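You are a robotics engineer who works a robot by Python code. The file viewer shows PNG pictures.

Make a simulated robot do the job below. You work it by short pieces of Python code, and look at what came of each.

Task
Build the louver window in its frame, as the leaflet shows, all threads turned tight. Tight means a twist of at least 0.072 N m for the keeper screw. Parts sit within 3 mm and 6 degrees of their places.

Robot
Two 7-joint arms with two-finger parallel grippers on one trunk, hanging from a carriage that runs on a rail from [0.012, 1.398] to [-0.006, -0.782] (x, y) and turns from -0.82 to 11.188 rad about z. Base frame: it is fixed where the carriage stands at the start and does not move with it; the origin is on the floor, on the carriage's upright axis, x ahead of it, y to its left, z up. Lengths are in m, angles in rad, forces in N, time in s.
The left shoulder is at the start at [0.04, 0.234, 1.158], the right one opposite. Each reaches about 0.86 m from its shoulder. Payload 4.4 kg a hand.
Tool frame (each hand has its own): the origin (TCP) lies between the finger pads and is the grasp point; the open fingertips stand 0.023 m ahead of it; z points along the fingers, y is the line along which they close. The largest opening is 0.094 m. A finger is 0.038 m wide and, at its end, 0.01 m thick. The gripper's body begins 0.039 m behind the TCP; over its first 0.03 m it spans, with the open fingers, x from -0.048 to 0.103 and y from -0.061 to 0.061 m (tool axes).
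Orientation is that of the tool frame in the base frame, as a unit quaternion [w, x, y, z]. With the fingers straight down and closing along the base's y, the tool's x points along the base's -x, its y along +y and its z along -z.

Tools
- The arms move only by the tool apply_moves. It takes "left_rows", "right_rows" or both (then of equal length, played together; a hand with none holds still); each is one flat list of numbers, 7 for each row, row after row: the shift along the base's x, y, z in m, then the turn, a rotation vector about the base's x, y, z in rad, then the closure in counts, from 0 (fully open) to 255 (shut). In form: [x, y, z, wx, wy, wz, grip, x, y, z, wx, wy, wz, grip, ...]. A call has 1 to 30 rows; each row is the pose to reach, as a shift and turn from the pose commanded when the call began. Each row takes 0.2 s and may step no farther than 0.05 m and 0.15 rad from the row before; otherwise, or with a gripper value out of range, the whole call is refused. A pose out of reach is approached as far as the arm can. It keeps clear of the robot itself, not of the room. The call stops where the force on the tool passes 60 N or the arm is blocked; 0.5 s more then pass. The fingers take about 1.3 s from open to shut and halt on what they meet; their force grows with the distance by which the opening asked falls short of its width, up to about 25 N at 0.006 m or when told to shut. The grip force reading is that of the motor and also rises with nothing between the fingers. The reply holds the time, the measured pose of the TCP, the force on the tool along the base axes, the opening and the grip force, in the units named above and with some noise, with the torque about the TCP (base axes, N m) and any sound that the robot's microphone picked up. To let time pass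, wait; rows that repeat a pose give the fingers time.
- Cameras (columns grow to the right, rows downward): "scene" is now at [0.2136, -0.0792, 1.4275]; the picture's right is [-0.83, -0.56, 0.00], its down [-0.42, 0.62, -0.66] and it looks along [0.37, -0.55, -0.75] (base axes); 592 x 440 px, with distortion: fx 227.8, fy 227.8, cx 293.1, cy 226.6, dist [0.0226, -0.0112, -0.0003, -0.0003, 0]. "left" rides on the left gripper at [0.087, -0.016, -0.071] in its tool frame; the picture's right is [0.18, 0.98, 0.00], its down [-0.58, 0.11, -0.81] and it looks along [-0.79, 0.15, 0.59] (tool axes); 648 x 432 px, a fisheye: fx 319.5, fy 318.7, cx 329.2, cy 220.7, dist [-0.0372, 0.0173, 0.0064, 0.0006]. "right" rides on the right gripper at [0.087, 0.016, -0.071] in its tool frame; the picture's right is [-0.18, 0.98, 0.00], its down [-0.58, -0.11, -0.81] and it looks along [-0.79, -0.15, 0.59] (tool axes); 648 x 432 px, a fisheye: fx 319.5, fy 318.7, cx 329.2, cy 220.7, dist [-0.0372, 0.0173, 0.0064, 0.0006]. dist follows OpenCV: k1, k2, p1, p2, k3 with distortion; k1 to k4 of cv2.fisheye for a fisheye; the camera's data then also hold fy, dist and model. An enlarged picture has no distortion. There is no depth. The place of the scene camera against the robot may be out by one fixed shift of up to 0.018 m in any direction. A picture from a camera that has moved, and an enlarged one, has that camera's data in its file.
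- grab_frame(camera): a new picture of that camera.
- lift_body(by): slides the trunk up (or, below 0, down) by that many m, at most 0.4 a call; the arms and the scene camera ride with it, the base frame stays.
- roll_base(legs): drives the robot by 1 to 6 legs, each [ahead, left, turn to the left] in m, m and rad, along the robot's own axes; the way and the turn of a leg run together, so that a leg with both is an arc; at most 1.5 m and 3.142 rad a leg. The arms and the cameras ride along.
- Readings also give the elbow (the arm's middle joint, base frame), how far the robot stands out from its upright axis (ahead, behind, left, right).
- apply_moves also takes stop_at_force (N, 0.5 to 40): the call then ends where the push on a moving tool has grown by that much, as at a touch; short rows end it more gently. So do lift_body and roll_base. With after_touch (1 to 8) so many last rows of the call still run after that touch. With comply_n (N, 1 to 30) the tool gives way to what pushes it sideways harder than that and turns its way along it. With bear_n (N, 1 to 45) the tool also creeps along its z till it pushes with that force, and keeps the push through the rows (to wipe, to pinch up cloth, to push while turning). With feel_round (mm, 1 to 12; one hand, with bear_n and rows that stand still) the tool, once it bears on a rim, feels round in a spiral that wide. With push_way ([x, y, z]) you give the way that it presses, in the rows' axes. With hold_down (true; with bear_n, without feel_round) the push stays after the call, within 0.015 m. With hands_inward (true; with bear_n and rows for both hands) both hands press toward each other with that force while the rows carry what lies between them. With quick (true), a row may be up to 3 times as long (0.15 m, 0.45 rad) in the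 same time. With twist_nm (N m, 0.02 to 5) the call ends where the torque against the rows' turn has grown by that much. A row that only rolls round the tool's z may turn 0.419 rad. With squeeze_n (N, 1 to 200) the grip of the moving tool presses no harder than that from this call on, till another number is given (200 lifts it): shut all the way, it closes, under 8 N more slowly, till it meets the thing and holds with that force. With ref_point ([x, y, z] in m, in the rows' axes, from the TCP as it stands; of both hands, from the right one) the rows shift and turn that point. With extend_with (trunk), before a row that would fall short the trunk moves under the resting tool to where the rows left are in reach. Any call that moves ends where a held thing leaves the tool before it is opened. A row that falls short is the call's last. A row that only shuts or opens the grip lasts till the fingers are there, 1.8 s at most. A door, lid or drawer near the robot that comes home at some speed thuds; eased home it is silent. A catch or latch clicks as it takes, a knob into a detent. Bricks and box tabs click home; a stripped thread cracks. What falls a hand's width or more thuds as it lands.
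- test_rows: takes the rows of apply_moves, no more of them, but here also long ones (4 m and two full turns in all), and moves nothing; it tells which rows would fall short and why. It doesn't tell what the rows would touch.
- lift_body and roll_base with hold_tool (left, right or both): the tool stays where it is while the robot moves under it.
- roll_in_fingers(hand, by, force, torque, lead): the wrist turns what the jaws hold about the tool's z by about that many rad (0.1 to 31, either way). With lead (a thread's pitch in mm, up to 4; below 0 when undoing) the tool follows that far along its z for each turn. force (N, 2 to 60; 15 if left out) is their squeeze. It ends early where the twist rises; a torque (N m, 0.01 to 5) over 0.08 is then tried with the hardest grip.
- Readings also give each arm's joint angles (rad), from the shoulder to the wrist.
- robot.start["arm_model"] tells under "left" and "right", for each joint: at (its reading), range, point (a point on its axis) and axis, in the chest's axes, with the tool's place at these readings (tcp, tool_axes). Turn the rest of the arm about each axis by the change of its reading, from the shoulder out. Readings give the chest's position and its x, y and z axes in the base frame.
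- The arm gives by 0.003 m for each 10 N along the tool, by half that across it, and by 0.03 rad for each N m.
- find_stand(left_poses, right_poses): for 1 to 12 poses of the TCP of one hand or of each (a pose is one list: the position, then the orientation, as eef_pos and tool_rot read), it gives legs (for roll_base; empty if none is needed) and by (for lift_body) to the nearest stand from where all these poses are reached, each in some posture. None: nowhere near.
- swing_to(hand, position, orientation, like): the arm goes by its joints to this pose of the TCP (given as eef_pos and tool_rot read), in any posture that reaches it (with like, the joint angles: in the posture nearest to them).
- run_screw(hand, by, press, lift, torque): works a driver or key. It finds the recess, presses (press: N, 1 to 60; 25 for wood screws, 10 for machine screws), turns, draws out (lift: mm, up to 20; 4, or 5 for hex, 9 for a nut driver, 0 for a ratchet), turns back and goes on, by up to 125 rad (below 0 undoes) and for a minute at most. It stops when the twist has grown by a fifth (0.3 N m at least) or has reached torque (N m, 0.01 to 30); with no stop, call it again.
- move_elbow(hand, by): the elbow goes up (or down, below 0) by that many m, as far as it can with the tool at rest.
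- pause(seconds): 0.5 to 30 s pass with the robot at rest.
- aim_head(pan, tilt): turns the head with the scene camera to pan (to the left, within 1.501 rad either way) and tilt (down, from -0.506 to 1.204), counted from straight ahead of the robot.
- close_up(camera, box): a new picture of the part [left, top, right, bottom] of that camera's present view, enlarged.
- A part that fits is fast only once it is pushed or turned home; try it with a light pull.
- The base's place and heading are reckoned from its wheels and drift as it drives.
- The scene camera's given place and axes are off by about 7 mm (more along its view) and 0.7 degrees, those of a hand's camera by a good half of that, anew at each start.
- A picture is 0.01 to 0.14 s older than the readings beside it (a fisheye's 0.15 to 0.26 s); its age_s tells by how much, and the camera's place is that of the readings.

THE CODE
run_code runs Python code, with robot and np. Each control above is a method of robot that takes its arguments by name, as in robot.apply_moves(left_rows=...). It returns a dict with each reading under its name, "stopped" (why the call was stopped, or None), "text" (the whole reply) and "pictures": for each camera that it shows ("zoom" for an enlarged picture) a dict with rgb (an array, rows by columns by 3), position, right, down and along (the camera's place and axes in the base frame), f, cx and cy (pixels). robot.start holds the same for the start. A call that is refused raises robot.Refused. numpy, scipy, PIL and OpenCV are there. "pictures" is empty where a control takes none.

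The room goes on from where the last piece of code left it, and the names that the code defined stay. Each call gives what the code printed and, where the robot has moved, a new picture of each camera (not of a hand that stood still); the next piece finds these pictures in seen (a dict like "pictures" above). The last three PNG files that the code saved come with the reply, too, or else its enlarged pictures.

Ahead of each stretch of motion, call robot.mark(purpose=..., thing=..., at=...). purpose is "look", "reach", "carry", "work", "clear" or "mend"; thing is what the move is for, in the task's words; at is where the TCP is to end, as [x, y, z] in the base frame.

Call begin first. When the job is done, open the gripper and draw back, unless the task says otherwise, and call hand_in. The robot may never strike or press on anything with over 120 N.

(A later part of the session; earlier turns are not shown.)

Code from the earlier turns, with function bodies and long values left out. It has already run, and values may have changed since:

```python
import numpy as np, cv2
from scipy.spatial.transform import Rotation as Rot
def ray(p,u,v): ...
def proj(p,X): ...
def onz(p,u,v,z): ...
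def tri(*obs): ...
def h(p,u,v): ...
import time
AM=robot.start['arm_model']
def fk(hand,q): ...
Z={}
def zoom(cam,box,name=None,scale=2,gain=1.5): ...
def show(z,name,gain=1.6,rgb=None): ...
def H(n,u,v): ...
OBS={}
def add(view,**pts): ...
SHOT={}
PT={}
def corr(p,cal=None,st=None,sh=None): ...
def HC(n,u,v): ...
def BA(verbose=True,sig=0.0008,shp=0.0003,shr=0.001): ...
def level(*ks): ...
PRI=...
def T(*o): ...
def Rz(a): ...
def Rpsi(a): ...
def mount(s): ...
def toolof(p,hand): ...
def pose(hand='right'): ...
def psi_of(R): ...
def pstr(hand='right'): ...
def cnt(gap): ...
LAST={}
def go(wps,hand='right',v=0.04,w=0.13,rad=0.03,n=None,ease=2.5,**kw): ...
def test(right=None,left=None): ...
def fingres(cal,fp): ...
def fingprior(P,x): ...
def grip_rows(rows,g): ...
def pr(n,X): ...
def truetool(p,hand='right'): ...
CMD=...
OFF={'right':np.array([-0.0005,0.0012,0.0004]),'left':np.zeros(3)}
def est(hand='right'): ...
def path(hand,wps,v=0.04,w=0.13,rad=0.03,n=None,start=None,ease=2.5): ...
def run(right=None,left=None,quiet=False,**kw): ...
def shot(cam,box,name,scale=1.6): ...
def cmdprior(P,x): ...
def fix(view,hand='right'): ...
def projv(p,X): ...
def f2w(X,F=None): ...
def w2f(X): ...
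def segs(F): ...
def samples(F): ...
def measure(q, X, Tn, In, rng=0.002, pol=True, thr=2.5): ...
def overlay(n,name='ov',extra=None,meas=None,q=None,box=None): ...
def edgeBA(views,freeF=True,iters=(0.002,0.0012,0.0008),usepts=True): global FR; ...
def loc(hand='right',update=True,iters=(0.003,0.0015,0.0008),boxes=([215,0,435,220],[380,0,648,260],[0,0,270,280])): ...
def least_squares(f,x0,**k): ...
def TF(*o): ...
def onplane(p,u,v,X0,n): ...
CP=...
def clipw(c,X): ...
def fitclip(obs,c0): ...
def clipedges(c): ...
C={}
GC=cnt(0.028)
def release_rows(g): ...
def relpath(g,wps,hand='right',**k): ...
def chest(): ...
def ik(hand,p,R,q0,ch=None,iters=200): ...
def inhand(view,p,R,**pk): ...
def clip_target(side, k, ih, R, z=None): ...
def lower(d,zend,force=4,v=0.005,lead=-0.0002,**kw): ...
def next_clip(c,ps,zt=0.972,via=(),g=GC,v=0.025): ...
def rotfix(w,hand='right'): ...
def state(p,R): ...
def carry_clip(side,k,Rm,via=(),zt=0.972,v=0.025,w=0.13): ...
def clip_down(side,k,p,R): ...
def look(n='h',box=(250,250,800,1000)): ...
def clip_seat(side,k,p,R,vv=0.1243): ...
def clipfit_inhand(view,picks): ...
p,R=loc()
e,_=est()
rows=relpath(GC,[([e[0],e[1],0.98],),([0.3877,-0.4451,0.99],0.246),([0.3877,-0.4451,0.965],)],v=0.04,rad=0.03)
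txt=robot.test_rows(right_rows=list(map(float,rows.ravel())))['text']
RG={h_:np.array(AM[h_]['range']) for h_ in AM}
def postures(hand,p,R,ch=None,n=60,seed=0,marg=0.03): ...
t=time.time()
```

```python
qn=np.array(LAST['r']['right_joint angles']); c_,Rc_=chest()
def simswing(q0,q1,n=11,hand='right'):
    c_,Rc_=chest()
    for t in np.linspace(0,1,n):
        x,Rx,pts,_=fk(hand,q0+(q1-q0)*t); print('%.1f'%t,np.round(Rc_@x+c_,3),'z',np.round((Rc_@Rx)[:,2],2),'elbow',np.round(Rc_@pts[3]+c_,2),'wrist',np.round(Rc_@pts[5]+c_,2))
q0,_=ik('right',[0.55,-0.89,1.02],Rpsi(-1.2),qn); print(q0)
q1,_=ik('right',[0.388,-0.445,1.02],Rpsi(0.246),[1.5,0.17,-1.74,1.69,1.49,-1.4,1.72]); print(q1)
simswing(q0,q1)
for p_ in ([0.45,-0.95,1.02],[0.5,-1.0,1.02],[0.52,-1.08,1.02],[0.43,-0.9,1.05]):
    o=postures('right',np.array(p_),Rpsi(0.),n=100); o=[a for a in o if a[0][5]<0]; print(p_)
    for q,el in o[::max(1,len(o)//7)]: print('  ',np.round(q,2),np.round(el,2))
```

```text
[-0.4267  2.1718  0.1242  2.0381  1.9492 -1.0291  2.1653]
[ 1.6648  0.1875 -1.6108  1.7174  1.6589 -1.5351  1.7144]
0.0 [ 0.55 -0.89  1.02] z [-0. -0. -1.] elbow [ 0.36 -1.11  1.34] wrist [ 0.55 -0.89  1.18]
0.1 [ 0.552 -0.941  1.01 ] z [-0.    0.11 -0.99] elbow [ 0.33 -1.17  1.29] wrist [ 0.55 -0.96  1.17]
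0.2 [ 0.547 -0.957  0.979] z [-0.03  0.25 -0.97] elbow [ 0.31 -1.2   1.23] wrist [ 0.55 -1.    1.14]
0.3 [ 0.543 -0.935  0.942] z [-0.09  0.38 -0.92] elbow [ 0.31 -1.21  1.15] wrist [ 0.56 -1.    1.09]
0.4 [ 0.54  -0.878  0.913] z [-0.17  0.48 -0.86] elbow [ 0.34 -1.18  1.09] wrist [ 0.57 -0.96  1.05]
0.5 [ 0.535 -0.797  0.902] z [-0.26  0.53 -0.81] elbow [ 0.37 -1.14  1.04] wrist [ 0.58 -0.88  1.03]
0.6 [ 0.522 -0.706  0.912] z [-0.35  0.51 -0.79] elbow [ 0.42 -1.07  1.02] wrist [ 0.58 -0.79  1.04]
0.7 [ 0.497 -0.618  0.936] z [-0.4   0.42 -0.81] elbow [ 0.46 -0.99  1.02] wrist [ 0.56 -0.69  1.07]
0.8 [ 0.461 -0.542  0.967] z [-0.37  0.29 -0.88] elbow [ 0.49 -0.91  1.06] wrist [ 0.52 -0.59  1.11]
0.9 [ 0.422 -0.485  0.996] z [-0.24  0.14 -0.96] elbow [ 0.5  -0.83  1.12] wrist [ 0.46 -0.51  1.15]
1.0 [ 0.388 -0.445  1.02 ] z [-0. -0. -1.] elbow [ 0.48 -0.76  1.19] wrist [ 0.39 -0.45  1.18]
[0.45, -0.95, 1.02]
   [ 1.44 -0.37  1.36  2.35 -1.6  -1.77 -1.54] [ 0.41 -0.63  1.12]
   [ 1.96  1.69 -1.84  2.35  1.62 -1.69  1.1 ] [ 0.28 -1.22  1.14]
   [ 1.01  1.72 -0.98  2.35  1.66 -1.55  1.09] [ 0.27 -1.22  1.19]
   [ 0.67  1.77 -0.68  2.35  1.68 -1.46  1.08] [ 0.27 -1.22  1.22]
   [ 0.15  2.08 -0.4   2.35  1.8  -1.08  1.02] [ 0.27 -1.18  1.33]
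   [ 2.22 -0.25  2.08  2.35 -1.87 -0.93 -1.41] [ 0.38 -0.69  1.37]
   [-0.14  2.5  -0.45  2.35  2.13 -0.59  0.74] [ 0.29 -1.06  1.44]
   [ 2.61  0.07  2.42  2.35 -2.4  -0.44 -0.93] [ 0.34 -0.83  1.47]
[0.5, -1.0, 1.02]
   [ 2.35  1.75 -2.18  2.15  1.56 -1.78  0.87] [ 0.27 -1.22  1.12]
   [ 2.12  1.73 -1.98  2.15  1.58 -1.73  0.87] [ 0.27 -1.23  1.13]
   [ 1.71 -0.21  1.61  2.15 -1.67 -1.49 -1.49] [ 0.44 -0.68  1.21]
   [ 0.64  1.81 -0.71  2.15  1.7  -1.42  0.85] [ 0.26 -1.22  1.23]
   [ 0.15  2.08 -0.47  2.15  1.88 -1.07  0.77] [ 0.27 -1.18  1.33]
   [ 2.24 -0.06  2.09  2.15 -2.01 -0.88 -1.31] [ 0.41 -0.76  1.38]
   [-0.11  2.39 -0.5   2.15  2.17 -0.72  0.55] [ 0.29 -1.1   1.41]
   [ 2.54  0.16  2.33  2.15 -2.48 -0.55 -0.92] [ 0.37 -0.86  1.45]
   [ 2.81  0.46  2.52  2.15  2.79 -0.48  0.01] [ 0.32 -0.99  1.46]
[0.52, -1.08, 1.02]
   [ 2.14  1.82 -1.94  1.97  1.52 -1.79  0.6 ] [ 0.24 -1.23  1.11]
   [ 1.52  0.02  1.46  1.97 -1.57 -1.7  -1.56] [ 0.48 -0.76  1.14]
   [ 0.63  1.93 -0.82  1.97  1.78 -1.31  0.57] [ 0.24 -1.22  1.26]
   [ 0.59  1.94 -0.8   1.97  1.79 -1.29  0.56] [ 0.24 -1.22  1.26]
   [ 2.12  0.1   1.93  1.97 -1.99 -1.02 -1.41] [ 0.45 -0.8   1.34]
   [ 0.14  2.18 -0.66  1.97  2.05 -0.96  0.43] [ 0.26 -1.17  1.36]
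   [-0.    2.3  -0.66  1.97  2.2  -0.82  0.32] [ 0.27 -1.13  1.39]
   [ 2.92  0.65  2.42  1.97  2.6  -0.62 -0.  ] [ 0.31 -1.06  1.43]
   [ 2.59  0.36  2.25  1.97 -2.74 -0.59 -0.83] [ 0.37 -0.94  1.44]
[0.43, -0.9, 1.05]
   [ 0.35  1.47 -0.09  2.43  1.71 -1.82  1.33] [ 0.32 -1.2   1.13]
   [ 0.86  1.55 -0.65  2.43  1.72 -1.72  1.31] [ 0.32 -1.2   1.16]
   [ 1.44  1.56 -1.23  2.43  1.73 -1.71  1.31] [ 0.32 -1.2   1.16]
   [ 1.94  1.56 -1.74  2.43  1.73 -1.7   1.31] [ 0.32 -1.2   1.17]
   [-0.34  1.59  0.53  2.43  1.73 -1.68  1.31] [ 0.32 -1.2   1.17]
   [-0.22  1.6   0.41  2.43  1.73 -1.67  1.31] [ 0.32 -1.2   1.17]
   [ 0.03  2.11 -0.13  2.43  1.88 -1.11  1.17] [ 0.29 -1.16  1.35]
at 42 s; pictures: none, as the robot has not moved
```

```python
def swingstat(q0,q1,hand='right'):
    c_,Rc_=chest(); P=[];TL=[]
    for t in np.linspace(0,1,21):
        x,Rx,pts,_=fk(hand,q0+(q1-q0)*t); P.append(Rc_@x+c_); TL.append(np.arccos(-(Rc_@Rx)[2,2]))
    P=np.array(P); d=P[-1]-P[0]; s=np.clip((P-P[0])@d/(d@d),0,1); dev=np.linalg.norm(P-P[0]-s[:,None]*d,axis=1)
    return 'sink %.3f dev %.3f xmax %.3f tilt %.2f'%(min(P[0,2],P[-1,2])-P[:,2].min(),dev.max(),P[:,0].max(),max(TL))
def ik_path(q,pts):
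    for p_,ps in pts: q,el=ik('right',p_,Rpsi(ps),q)
    return q
for s0 in ([0.45,-0.9,1.08],[0.5,-0.9,1.12],[0.45,-0.95,1.14],[0.5,-0.88,1.05]):
    q0=ik_path(qn,[(np.array([0.591,-0.888,0.98])*(1-t)+np.array(s0)*t,-1.58*(1-t)-0.3*t) for t in np.linspace(0,1,8)]); print(s0,np.round(q0,2))
    for e0,g in (([0.388,-0.445,1.0],[1.5,0.17,-1.74,1.69,1.49,-1.4,1.72]),([0.388,-0.445,1.0],[2.0,0.0,-2.2,1.69,2.0,-1.0,1.6]),([0.42,-0.7,1.02],[2.0,0.7,-2.0,2.2,1.7,-1.2,1.6]),([0.42,-0.8,1.05],[1.5,1.2,-1.4,2.4,1.7,-1.6,1.4]),([0.42,-0.8,1.05],[1.0,1.2,-0.9,2.4,1.7,-1.6,1.4])):
        q1,_=ik('right',e0,Rpsi(0.1),g); print('   ',e0,np.round(q1,2),swingstat(q0,q1))
e,_=est()
for via in ([0.43,-0.92,1.08],[0.40,-0.95,1.15]):
    rows=relpath(GC,[([e[0],e[1],0.98],),(via,-0.5),([0.3877,-0.4451,1.0],0.246)],v=0.045,rad=0.03); print(robot.test_rows(right_rows=list(map(float,rows.ravel())))['text'])
```

```text
[0.45, -0.9, 1.08] [ 0.05  2.01 -0.01  2.34  1.93 -1.3   1.44]
code53:5: RuntimeWarning: invalid value encountered in arccos
  x,Rx,pts,_=fk(hand,q0+(q1-q0)*t); P.append(Rc_@x+c_); TL.append(np.arccos(-(Rc_@Rx)[2,2]))
    [0.388, -0.445, 1.0] [ 1.63  0.19 -1.63  1.72  1.63 -1.51  1.86] sink 0.032 dev 0.109 xmax 0.500 tilt nan
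    [0.388, -0.445, 1.0] [ 2.07  0.04 -2.15  1.72  2.07 -1.01  1.71] sink 0.003 dev 0.077 xmax 0.482 tilt nan
    [0.42, -0.7, 1.02] [ 2.06  0.84 -2.06  2.31  1.74 -1.28  1.7 ] sink 0.015 dev 0.049 xmax 0.450 tilt nan
    [0.42, -0.8, 1.05] [ 1.58  1.22 -1.37  2.43  1.73 -1.7   1.55] sink 0.016 dev 0.040 xmax 0.450 tilt nan
    [0.42, -0.8, 1.05] [ 1.17  1.15 -0.9   2.43  1.7  -1.89  1.57] sink 0.014 dev 0.038 xmax 0.450 tilt nan
[0.5, -0.9, 1.12] [-0.08  2.03  0.18  2.14  2.01 -1.4   1.33]
    [0.388, -0.445, 1.0] [ 1.63  0.19 -1.63  1.72  1.63 -1.51  1.86] sink 0.035 dev 0.132 xmax 0.531 tilt nan
    [0.388, -0.445, 1.0] [ 2.07  0.04 -2.15  1.72  2.07 -1.01  1.71] sink 0.003 dev 0.101 xmax 0.522 tilt nan
    [0.42, -0.7, 1.02] [ 2.06  0.84 -2.06  2.31  1.74 -1.28  1.7 ] sink 0.010 dev 0.073 xmax 0.500 tilt nan
    [0.42, -0.8, 1.05] [ 1.58  1.22 -1.37  2.43  1.73 -1.7   1.55] sink 0.011 dev 0.065 xmax 0.500 tilt nan
    [0.42, -0.8, 1.05] [ 1.17  1.15 -0.9   2.43  1.7  -1.89  1.57] sink 0.009 dev 0.063 xmax 0.500 tilt nan
[0.45, -0.95, 1.14] [ 0.4   2.02 -0.2   2.25  2.04 -1.49  1.26]
    [0.388, -0.445, 1.0] [ 1.63  0.19 -1.63  1.72  1.63 -1.51  1.86] sink 0.003 dev 0.120 xmax 0.514 tilt nan
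    [0.388, -0.445, 1.0] [ 2.07  0.04 -2.15  1.72  2.07 -1.01  1.71] sink 0.000 dev 0.088 xmax 0.497 tilt nan
    [0.42, -0.7, 1.02] [ 2.06  0.84 -2.06  2.31  1.74 -1.28  1.7 ] sink 0.001 dev 0.055 xmax 0.455 tilt nan
    [0.42, -0.8, 1.05] [ 1.58  1.22 -1.37  2.43  1.73 -1.7   1.55] sink 0.003 dev 0.045 xmax 0.450 tilt nan
    [0.42, -0.8, 1.05] [ 1.17  1.15 -0.9   2.43  1.7  -1.89  1.57] sink 0.002 dev 0.041 xmax 0.450 tilt nan
[0.5, -0.88, 1.05] [-0.28  2.06  0.18  2.2   1.89 -1.2   1.42]
    [0.388, -0.445, 1.0] [ 1.63  0.19 -1.63  1.72  1.63 -1.51  1.86] sink 0.070 dev 0.116 xmax 0.521 tilt nan
    [0.388, -0.445, 1.0] [ 2.07  0.04 -2.15  1.72  2.07 -1.01  1.71] sink 0.044 dev 0.090 xmax 0.513 tilt nan
    [0.42, -0.7, 1.02] [ 2.06  0.84 -2.06  2.31  1.74 -1.28  1.7 ] sink 0.036 dev 0.060 xmax 0.500 tilt nan
    [0.42, -0.8, 1.05] [ 1.58  1.22 -1.37  2.43  1.73 -1.7   1.55] sink 0.029 dev 0.059 xmax 0.500 tilt nan
    [0.42, -0.8, 1.05] [ 1.17  1.15 -0.9   2.43  1.7  -1.89  1.57] sink 0.026 dev 0.057 xmax 0.500 tilt nan
right hand would fall short: row 19, 20, 21, 22, 23, 24 (row 19: joint 1, 2 at its end (1 is at the shoulder); short by 0.005 m and 0.0 rad; another posture of the arm reaches the last pose; with extend_with the robot looks for a place from which the rows are in reach)
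right hand would fall short: row 20, 21, 22, 23, 24, 25 (row 20: joint 1, 2 at its end (1 is at the shoulder); short by 0.008 m and 0.017 rad; another posture of the arm reaches the last pose; with extend_with the robot looks for a place from which the rows are in reach)
at 42 s; pictures: scene
```

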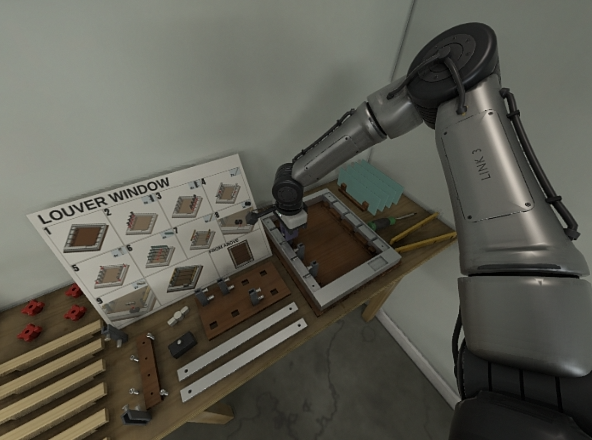

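```python
def quat(R):
    q=Rot.from_matrix(R).as_quat(); return [float(q[3]),float(q[0]),float(q[1]),float(q[2])]
def swing(p,R,like=None,hand='right'):
    k=dict(like=[float(x) for x in like]) if like is not None else {}
    r=robot.swing_to(hand=hand,position=[float(x) for x in p],orientation=quat(R),**k); LAST['r']=r
    CMD[hand]=[np.array(p,float),R.copy()]; OFF[hand]=np.zeros(3)
    print(hand,pstr(hand),r[hand+'_joint angles'],r[hand+'_elbow'],r['stopped']); return r
e,_=est()
robot.mark(purpose='clear',thing='blade clip',at=[0.46,-0.88,1.09])
rows=relpath(GC,[([e[0],e[1],0.985],),([0.46,-0.88,1.09],-0.7)],v=0.04,rad=0.03)
r=run(rows); q0=np.array(r['right_joint angles'])
q1,_=ik('right',[0.3877,-0.4451,1.0],Rpsi(0.246),[1.8,0.12,-1.85,1.72,1.8,-1.3,1.8]); st=swingstat(q0,q1); print(q1,st)
if float(st.split()[1])<0.035:
    robot.mark(purpose='reach',thing='blade clip',at=[0.3877,-0.4451,1.0])
    r=swing([0.3877,-0.4451,1.0],Rpsi(0.246),q1)
    shot('right',[215,0,435,220],'r7_a',2); shot('right',[30,0,290,260],'r7_b',2)
```

```text
right est [ 0.46 -0.88  1.09] psi -0.7000 | rep-est [-1.1338  0.5311 -2.105 ] [-6.0897 -1.3813 -0.953 ] 
   F [-0.6, -0.5, 1.1] T [-0.01, 0.03, 0.02] gap 0.0276 0.1 q [-0.079, 2.108, 0.101, 2.313, 1.984, -1.232, 1.855]
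[ 1.8156  0.1574 -1.8436  1.7214  1.7825 -1.3098  1.6906] sink 0.023 dev 0.106 xmax 0.503 tilt 0.72
Traceback (most recent call last):
  File "code54", line 16, in <module>
    r=swing([0.3877,-0.4451,1.0],Rpsi(0.246),q1)
  File "code54", line 6, in swing
    r=robot.swing_to(hand=hand,position=[float(x) for x in p],orientation=quat(R),**k); LAST['r']=r
Refused: it found no way there; nothing moved
at 46 s; pictures: scene, right
```

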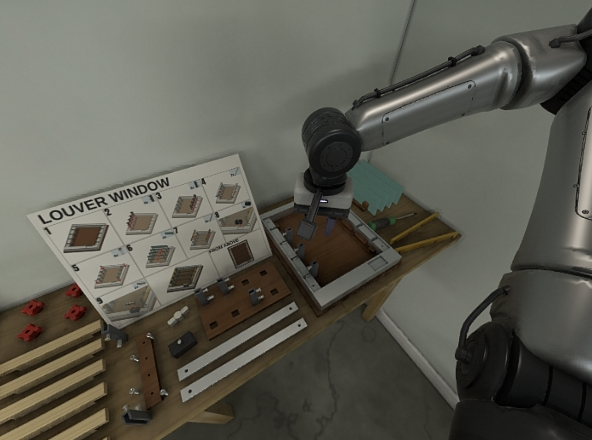

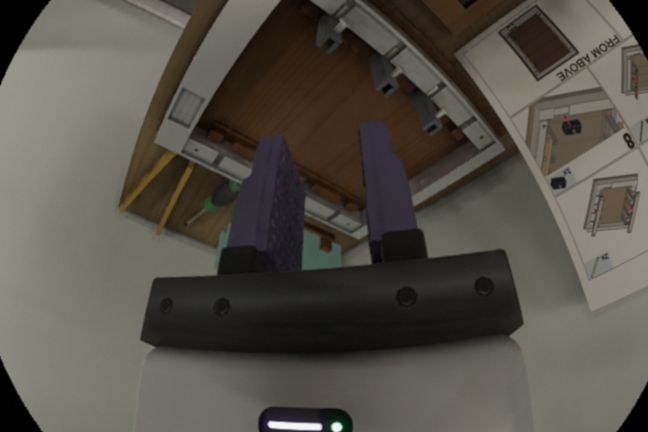

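```python
cands=[([0.3877,-0.4451,1.05],0.246,[1.8,0.12,-1.85,1.72,1.8,-1.3,1.8]),([0.40,-0.55,1.06],0.1,[1.9,0.4,-1.9,2.0,1.8,-1.3,1.7]),([0.42,-0.68,1.07],-0.1,[2.0,0.84,-1.95,2.31,1.74,-1.35,1.7]),([0.44,-0.78,1.08],-0.3,[1.7,1.15,-1.5,2.4,1.7,-1.6,1.7]),([0.44,-0.8,1.08],-0.3,[1.3,1.2,-1.1,2.4,1.7,-1.8,1.7])]
for p_,ps,g in cands:
    q1,el=ik('right',p_,Rpsi(ps),g); st=swingstat(q0,q1); print(p_,np.round(q1,2),el,st)
    if float(st.split()[1])>0.06: continue
    try:
        robot.mark(purpose='reach',thing='blade clip',at=p_)
        r=swing(p_,Rpsi(ps),q1); break
    except robot.Refused as ex: print('refused',ex)
```

```text
[0.3877, -0.4451, 1.05] [ 1.88  0.17 -1.78  1.71  1.86 -1.38  1.67] [ 0.4673 -0.7577  1.2656] sink 0.049 dev 0.102 xmax 0.507 tilt 0.73
refused it found no way there; nothing moved
[0.4, -0.55, 1.06] [ 1.98  0.43 -1.85  2.01  1.87 -1.33  1.82] [ 0.4795 -0.8598  1.29  ] sink 0.040 dev 0.069 xmax 0.477 tilt 0.65
refused it found no way there; nothing moved
[0.42, -0.68, 1.07] [ 2.07  0.81 -1.91  2.25  1.86 -1.39  1.89] [ 0.4613 -1.0005  1.2819] sink 0.039 dev 0.051 xmax 0.458 tilt 0.51
right [ 0.4204 -0.6788  1.069 ] psi -0.0959 zaxis [-0.001   0.0041 -1.    ] [2.056, 0.81, -1.901, 2.255, 1.848, -1.389, 1.895] [0.4612, -0.9984, 1.2825] None
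at 51 s; pictures: scene, right
```

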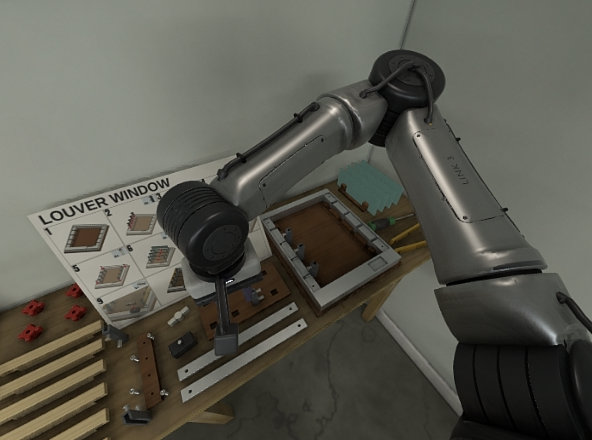

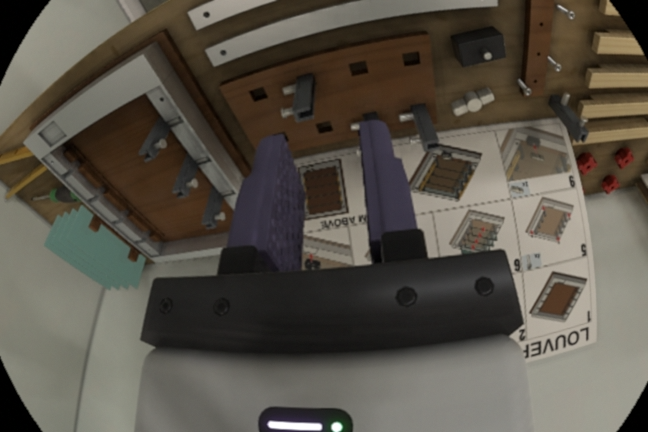

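```python
p,R=loc(boxes=([0,20,250,280],[20,100,170,250],[110,30,260,260]))
sh=Z[LAST['names'][0]]['shot']
for n,b in (('r8_a',[440,0,600,150]),('r8_b',[190,0,450,160])): shot('right',b,n,2)['shot']=sh
rows=path('right',[([0.3877,-0.4451,1.0],0.246),([0.3877,-0.4451,0.965],)]); test(rows)
```

```text
L15_0:n443,med0.23 L15_1:n373,med0.08 L15_2:n451,med0.10 sd [0.0622 0.0961 0.071  0.1811 0.1492 0.1325]
L15 true [ 0.4212 -0.6787  1.0692] psi -0.0989 z [-0.004   0.0035] | -est [ 1.2032  1.2872 -0.8185] | -rep [0.8031 0.0548 0.1611] | rot-cmd [3.503  3.9833 1.132 ]
every row is in reach
at 51 s; pictures: scene, r8_a.png, r8_b.png
```

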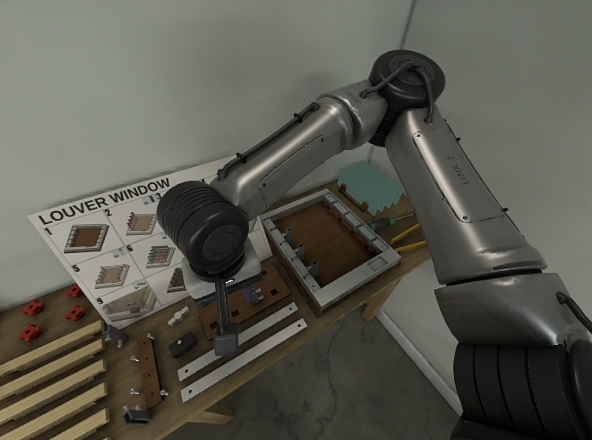

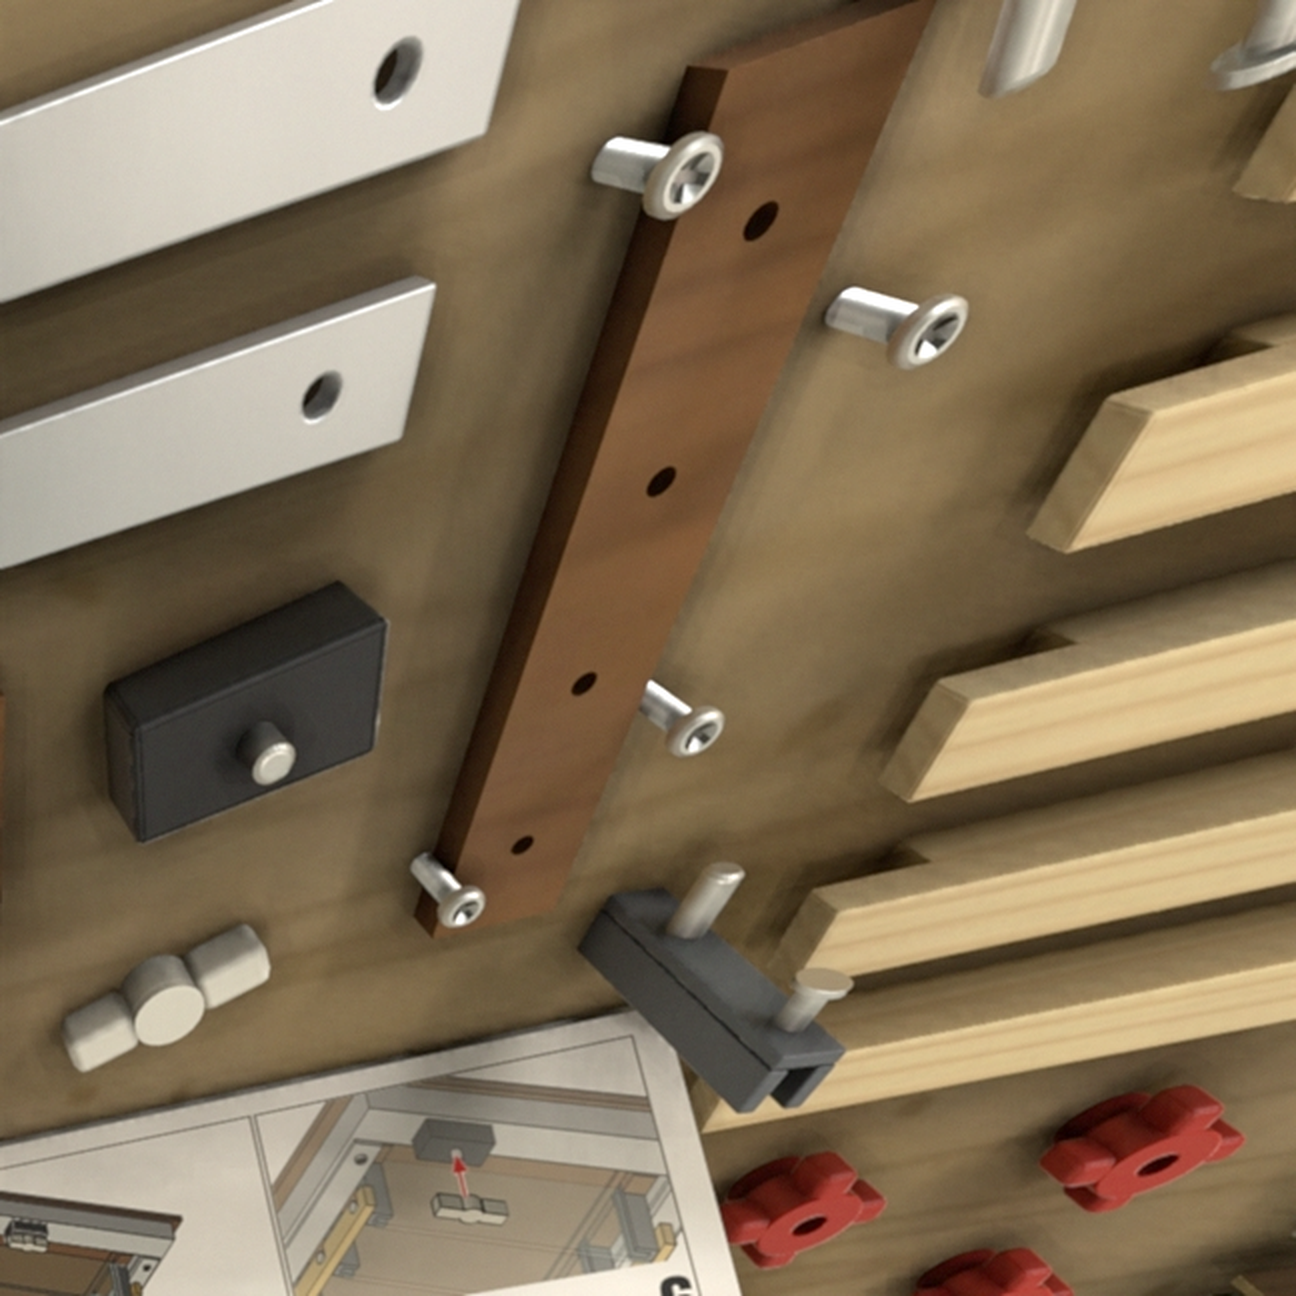

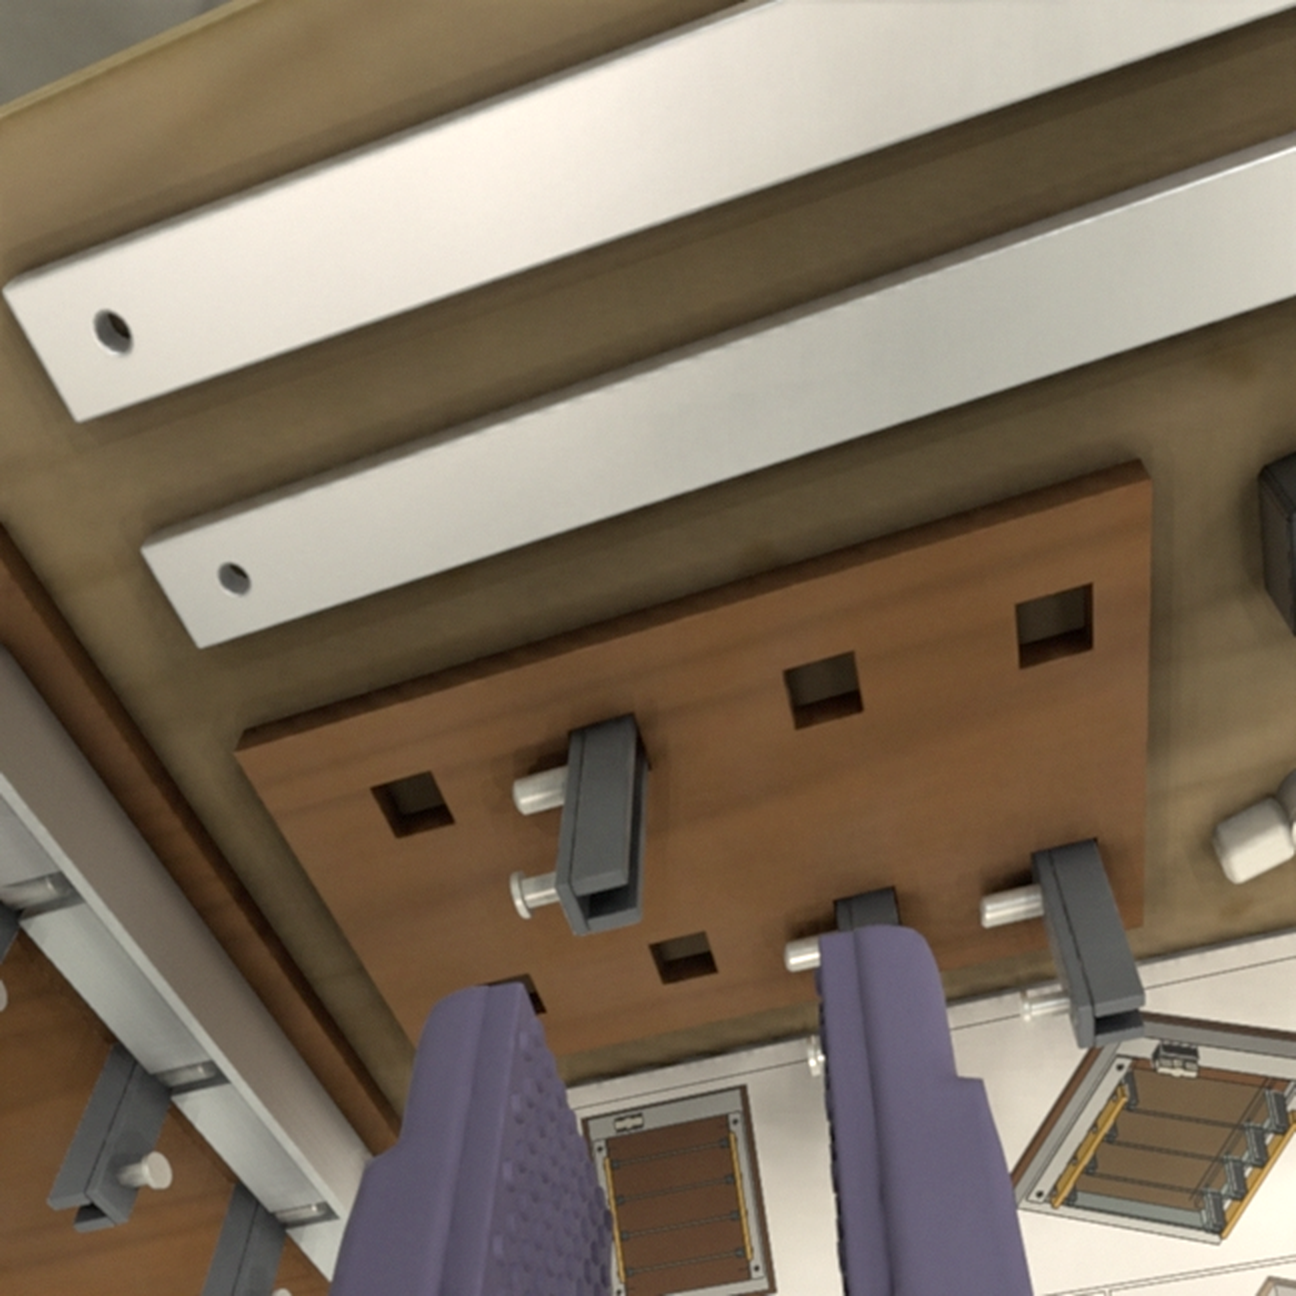

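```python
add('r8_a',SBl=(398,71),SAl=(322,395),K4=(761,220),K3=(661,481),K2=(584,684),K1=(522,845),Sc4=(692,176),Sc3=(936,332),Sc2=(700,734),Sc1=(465,908),stud=(274,763),Hd=(169,1015))
add('r8_b',SBr=(113,332),SAr=(234,578),N4nr=(371,788),N4nl=(430,771),N4fl=(455,823),N4fr=(396,839),N2nr=(782,671),N2nl=(854,651),N2fl=(864,711),N2fr=(795,731),N1nr=(1015,604),N1nl=(1093,583),N1fl=(1094,649),N1fr=(1019,670),F3nr=(648,945),F3nl=(706,931),F3fl=(718,972),F3fr=(662,985),Rnl=(1152,479),Rnr=(236,750))
robot.mark(purpose='reach',thing='blade clip',at=[0.3877,-0.4451,0.965])
r=run(rows)
shot('right',[215,0,435,220],'r7_a',2); shot('right',[30,0,290,260],'r7_b',2)
```

```text
right est [ 0.3877 -0.4451  0.965 ] psi 0.2460 | rep-est [ 0.1294 -0.236   2.2488] [-6.298  -0.95    2.7462] 
   F [-0.1, 0.0, -0.9] T [-0.01, 0.03, -0.05] gap 0.0276 0.1 q [1.782, 0.141, -1.895, 1.716, 1.745, -1.258, 1.698]
at 53 s; pictures: scene, right, r7_a.png, r7_b.png
```

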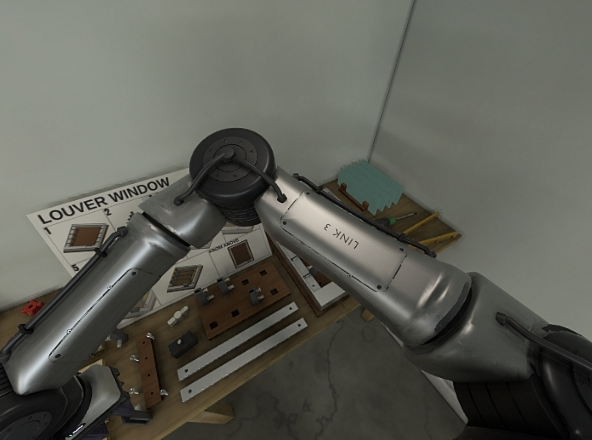

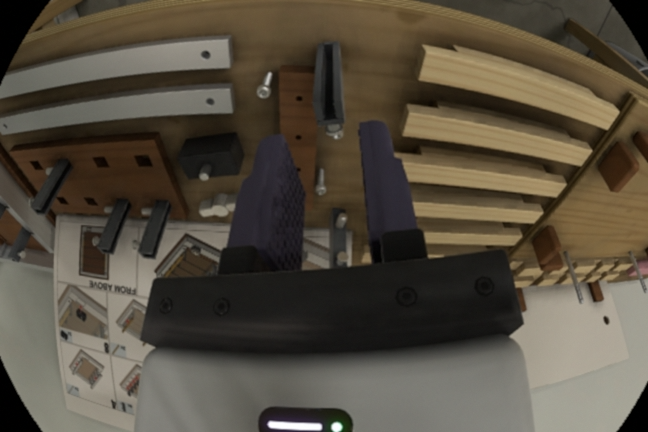

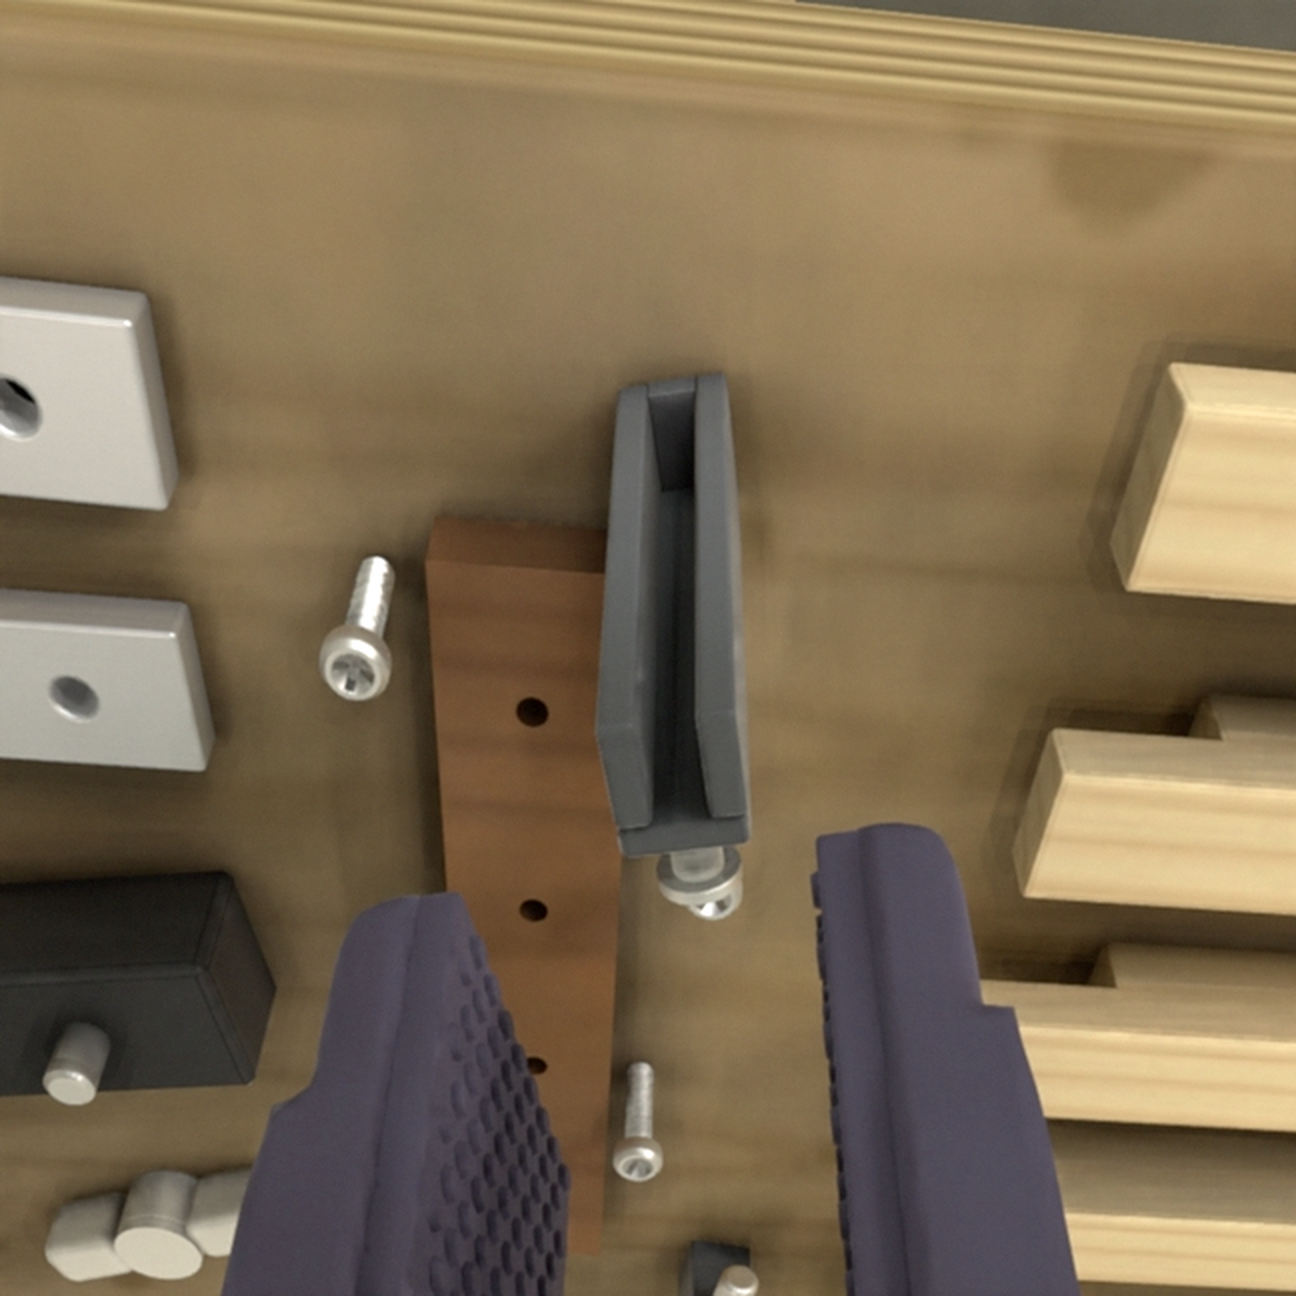

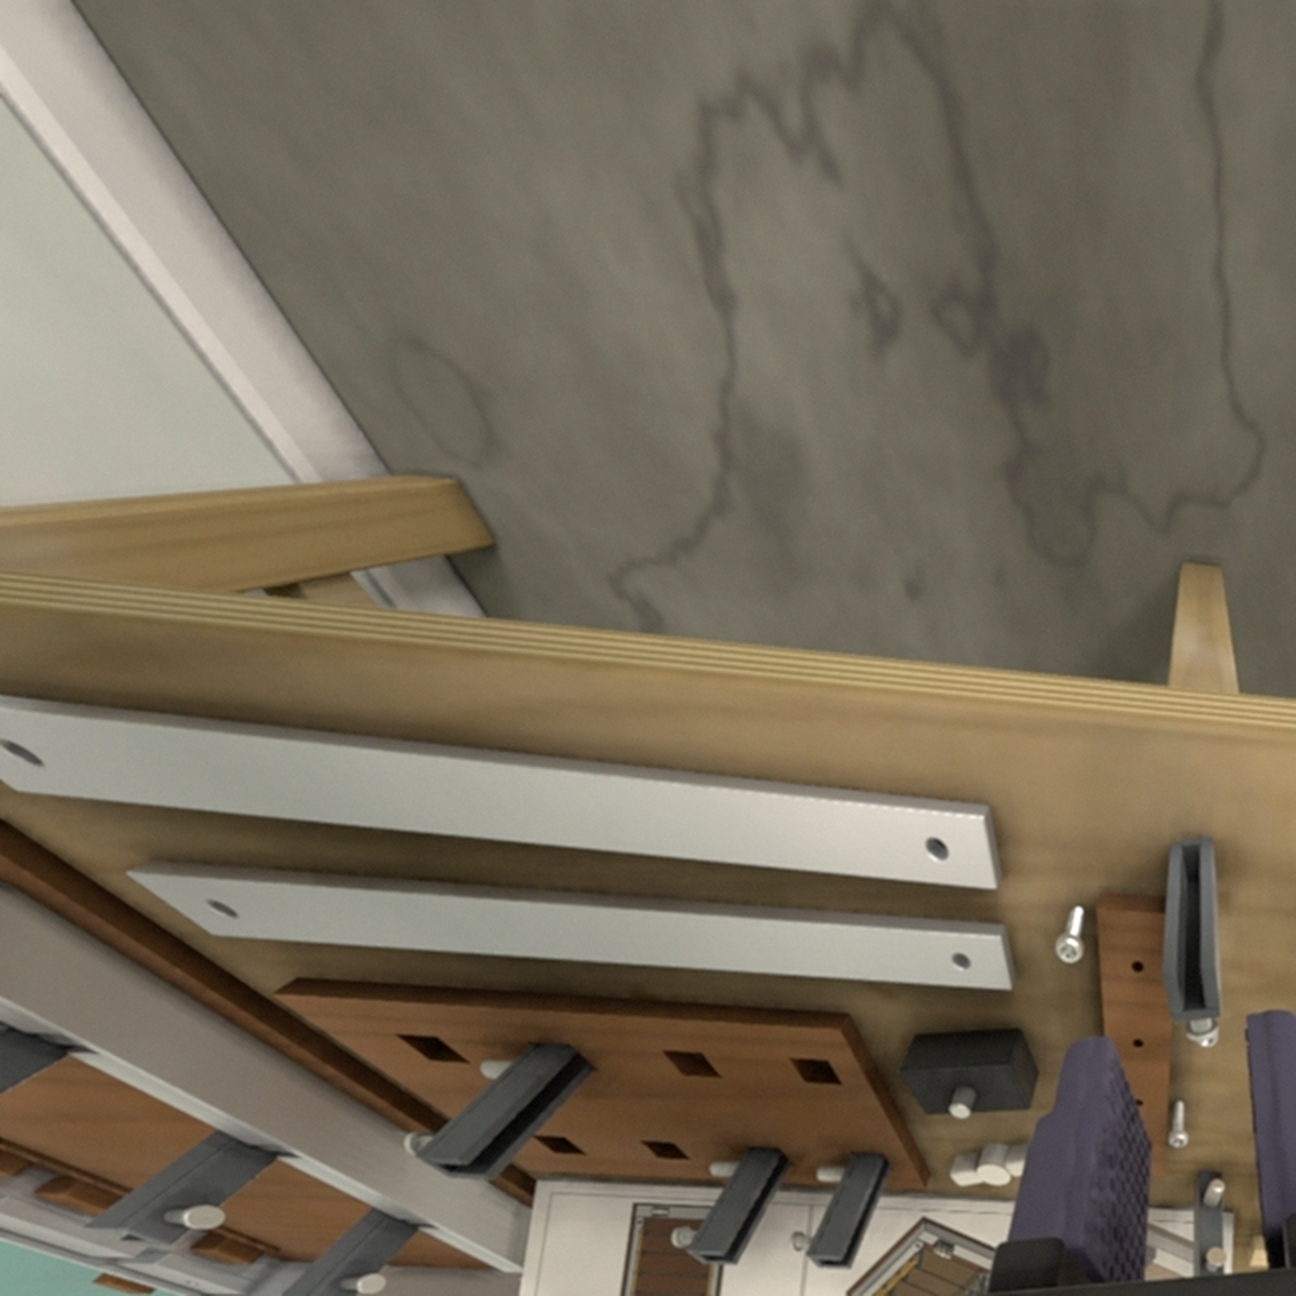

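```python
add('r7_a',SAl=(73,698),K4=(532,712),K3=(533,910),K2=(537,1066),Sc4=(353,675),Sc2=(638,1164),stud=(70,1088),Hd=(158,1251))
add('r7_b',SBl=(936,848),SAl=(961,961),SBr=(22,752),SAr=(222,909),K4=(1137,966),K3=(1138,1043),Sc4=(1068,952),N1nr=(788,1058),N1nl=(827,1060),N1fl=(841,1085),N1fr=(805,1083),N2nr=(662,1051),N2nl=(701,1053),N2fl=(722,1078),N2fr=(686,1076),N4nr=(394,1035),N4nl=(431,1037),N4fl=(469,1062),N4fr=(435,1060),Rnr=(273,994),F3nr=(637,1140),F3nl=(668,1142),F3fl=(689,1159),F3fr=(659,1157),F4nr=(535,1136),F4fl=(586,1154))
FIXED={Z[v]['shot'] for v in ('r1_c','r2_a','r3_b','r4_a','r8_a')}
def BA2(sig=0.0008,verbose=True):
    names=sorted({k for (_,k) in OBS}); names=[k for k in names if len({Z[v]['shot'] for (v,kk) in OBS if kk==k})>=2]
    obs=[(v,k) for (v,k) in OBS if k in names]; views=sorted({v for v,k in obs}); shots=sorted({Z[v]['shot'] for v in views})
    s0=np.array([SHOT.get(s,np.zeros(6)) for s in shots]); W=np.array([[.0002]*3+[.0006]*3 if s in FIXED else ([.003]*3+[.006]*3) for s in shots])
    s_pr=np.array([s0[i] if s in FIXED else np.zeros(6) for i,s in enumerate(shots)])
    X0=np.array([tri(*[HC(v,*OBS[(v,kk)]) for (v,kk) in obs if kk==k])[0] for k in names]); i3=s0.size; D={}
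    for v in views:
        ks=[k for (vv,k) in obs if vv==v]; p=Z[v]; R=np.array([p['right'],p['down'],p['along']],float)
        D[v]=(np.array([names.index(k) for k in ks]),np.array([np.linalg.solve(R.T,ray(*H(v,*OBS[(v,k)]))[1]) for k in ks]),ks)
    def res(x,det=False):
        out=[]; X=x[i3:].reshape(-1,3); dd={}
        for v in views:
            q=corr(Z[v],sh=x[6*shots.index(Z[v]['shot']):][:6]); R=np.array([q['right'],q['down'],q['along']]); d=(X[D[v][0]]-q['position'])@R.T; n=np.linalg.norm(d,axis=1,keepdims=True)
            e=d/n-D[v][1]; out.append((e/(sig*(2 if v[:2] in('s0','r0') else 1))).ravel()); dd[v]=dict(zip(D[v][2],np.round(np.linalg.norm(e,axis=1)*n[:,0]*1000,2)))
        if det: return dd
        out.append(((x[:i3].reshape(-1,6)-s_pr)/W).ravel()); P=dict(zip(names,X))
        for f in PRI[:6]: out.append(np.atleast_1d(f(P,x)))
        return np.concatenate(out)
    s=least_squares(res,np.r_[s0.ravel(),X0.ravel()],loss='soft_l1',f_scale=2.0,x_scale=1e-3); x=s.x
    for i,c in enumerate(shots): SHOT[c]=x[6*i:6*i+6].copy()
    for i,k in enumerate(names): PT[k]=x[i3+3*i:i3+3*i+3].copy()
    if verbose: print({v:'%.2f'%np.sqrt(np.mean(np.square(list(d.values())))) for v,d in res(x,True).items()})
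BA2()
for k in ('Sc1','Sc2','Sc3','Sc4','K1','K4','stud','Hd','SAl','SAr','SBl','SBr','N1fl','HLn','HLf','HRn','HRf'): print(k,PT[k], w2f(PT[k]) if k[0]=='H' else '')
p,R=fix('r7_a'); print(p,psi_of(R),R[:,2])
CP.update(FL=[-0.0079,0.0069,0],FR=[-0.0079,-0.0069,0])
C[8]=fitclip([('r7_a','FR',621,389),('r7_a','FL',724,373),('r7_a','fr',596,728),('r7_a','fl',735,709),('r7_a','br',622,856),('r7_a','bl',751,839),('l1_b','head',703,688),('l1_b','fl',985,497),('l1_b','fr',908,438)],C[8])
C[7]=fitclip([('l1_a','head',855,1110),('s1_scr','head',270,265),('r8_a','head',826,980),('l1_a','pin',842,960),('s1_scr','pin',347,315),('r8_a','pin',725,870),('r8_a','br',843,1049),('r8_a','bl',772,1060),('r8_a','fl',738,1112),('r8_a','FL',579,946)],C[7])
```

```text
{'l1_a': '0.16', 'l1_b': '0.15', 'l1_c': '0.38', 'r0_a': '0.40', 'r0_b': '0.56', 'r1_c': '0.28', 'r1_far': '0.26', 'r1_jamb': '0.39', 'r1_n': '0.23', 'r2_a': '0.23', 'r2_b': '0.44', 'r2_c': '0.26', 'r3_b': '0.18', 'r3_c': '0.22', 'r3_d': '0.23', 'r4_a': '0.38', 'r4_b': '0.08', 'r4_c': '0.27', 'r7_a': '0.16', 'r7_b': '0.67', 'r8_a': '0.18', 'r8_b': '0.33', 's0_a': '0.36', 's0_b': '0.35', 's1_clips': '0.39', 's1_frame': '0.48', 's1_j': '0.53', 's1_scr': '0.42'}
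Sc1 [ 0.5333 -0.4826  0.8634] 
Sc2 [ 0.5036 -0.4454  0.8633] 
Sc3 [ 0.4408 -0.4367  0.8634] 
Sc4 [ 0.4073 -0.4868  0.8638] 
K1 [ 0.5285 -0.4659  0.8501] 
K4 [ 0.4201 -0.4645  0.8501] 
stud [ 0.477  -0.5397  0.8751] 
Hd [ 0.5503 -0.5464  0.8538] [-0.0129  0.4404  0.8538]
SAl [ 0.4242 -0.5316  0.8472] 
SAr [ 0.4209 -0.7879  0.8473] 
SBl [ 0.3844 -0.5286  0.8471] 
SBr [ 0.3756 -0.7848  0.8471] 
N1fl [ 0.4895 -0.6035  0.8506] 
HLn [ 0.4311 -0.8626  0.8753] [-0.1278  0.1226  0.8753]
HLf [ 0.6873 -0.866   0.8753] [0.1283 0.1227 0.8753]
HRn [ 0.4278 -1.1081  0.8753] [-0.1279 -0.1228  0.8753]
HRf [ 0.6849 -1.1121  0.8753] [ 0.1292 -0.1234  0.8753]
OFF [2.6167 1.9047 2.8375]
[ 0.3891 -0.4445  0.9687] 0.24931835067633484 [ 0.0026 -0.0075 -1.    ]
[ 0.3871 -0.4448  0.2296] [0.3 0.5 0.5 0.3 0.6 0.2 0.9 0.2 0.2]
[ 0.5667 -0.426   2.96  ] [0.4 0.7 0.4 0.7 1.4 0.2 1.4 1.6 0.7 1.8]
at 53 s; pictures: none, as the robot has not moved
```

```python
CMD['right'][1]=R.copy()
robot.mark(purpose='reach',thing='blade clip',at=[0.3871,-0.4448,0.9106])
rows=path('right',[([0.3871,-0.4448,0.9106],0.23)],v=0.022)
r=run(grip_rows(rows,255))
shot('right',[215,0,435,220],'r9_a',2); shot('right',[30,0,290,260],'r9_b',2)
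```

```text
right est [ 0.3871 -0.4448  0.9106] psi 0.2300 | rep-est [-2.8679 -0.4704 -3.5552] [5.0856 3.1481 0.1418] 
   F [0.5, 0.5, 0.0] T [-0.01, 0.04, 0.01] gap 0.0136 24.6 q [1.691, 0.119, -1.969, 1.698, 1.646, -1.173, 1.745]
at 56 s; pictures: scene, right, r9_a.png, r9_b.png
```

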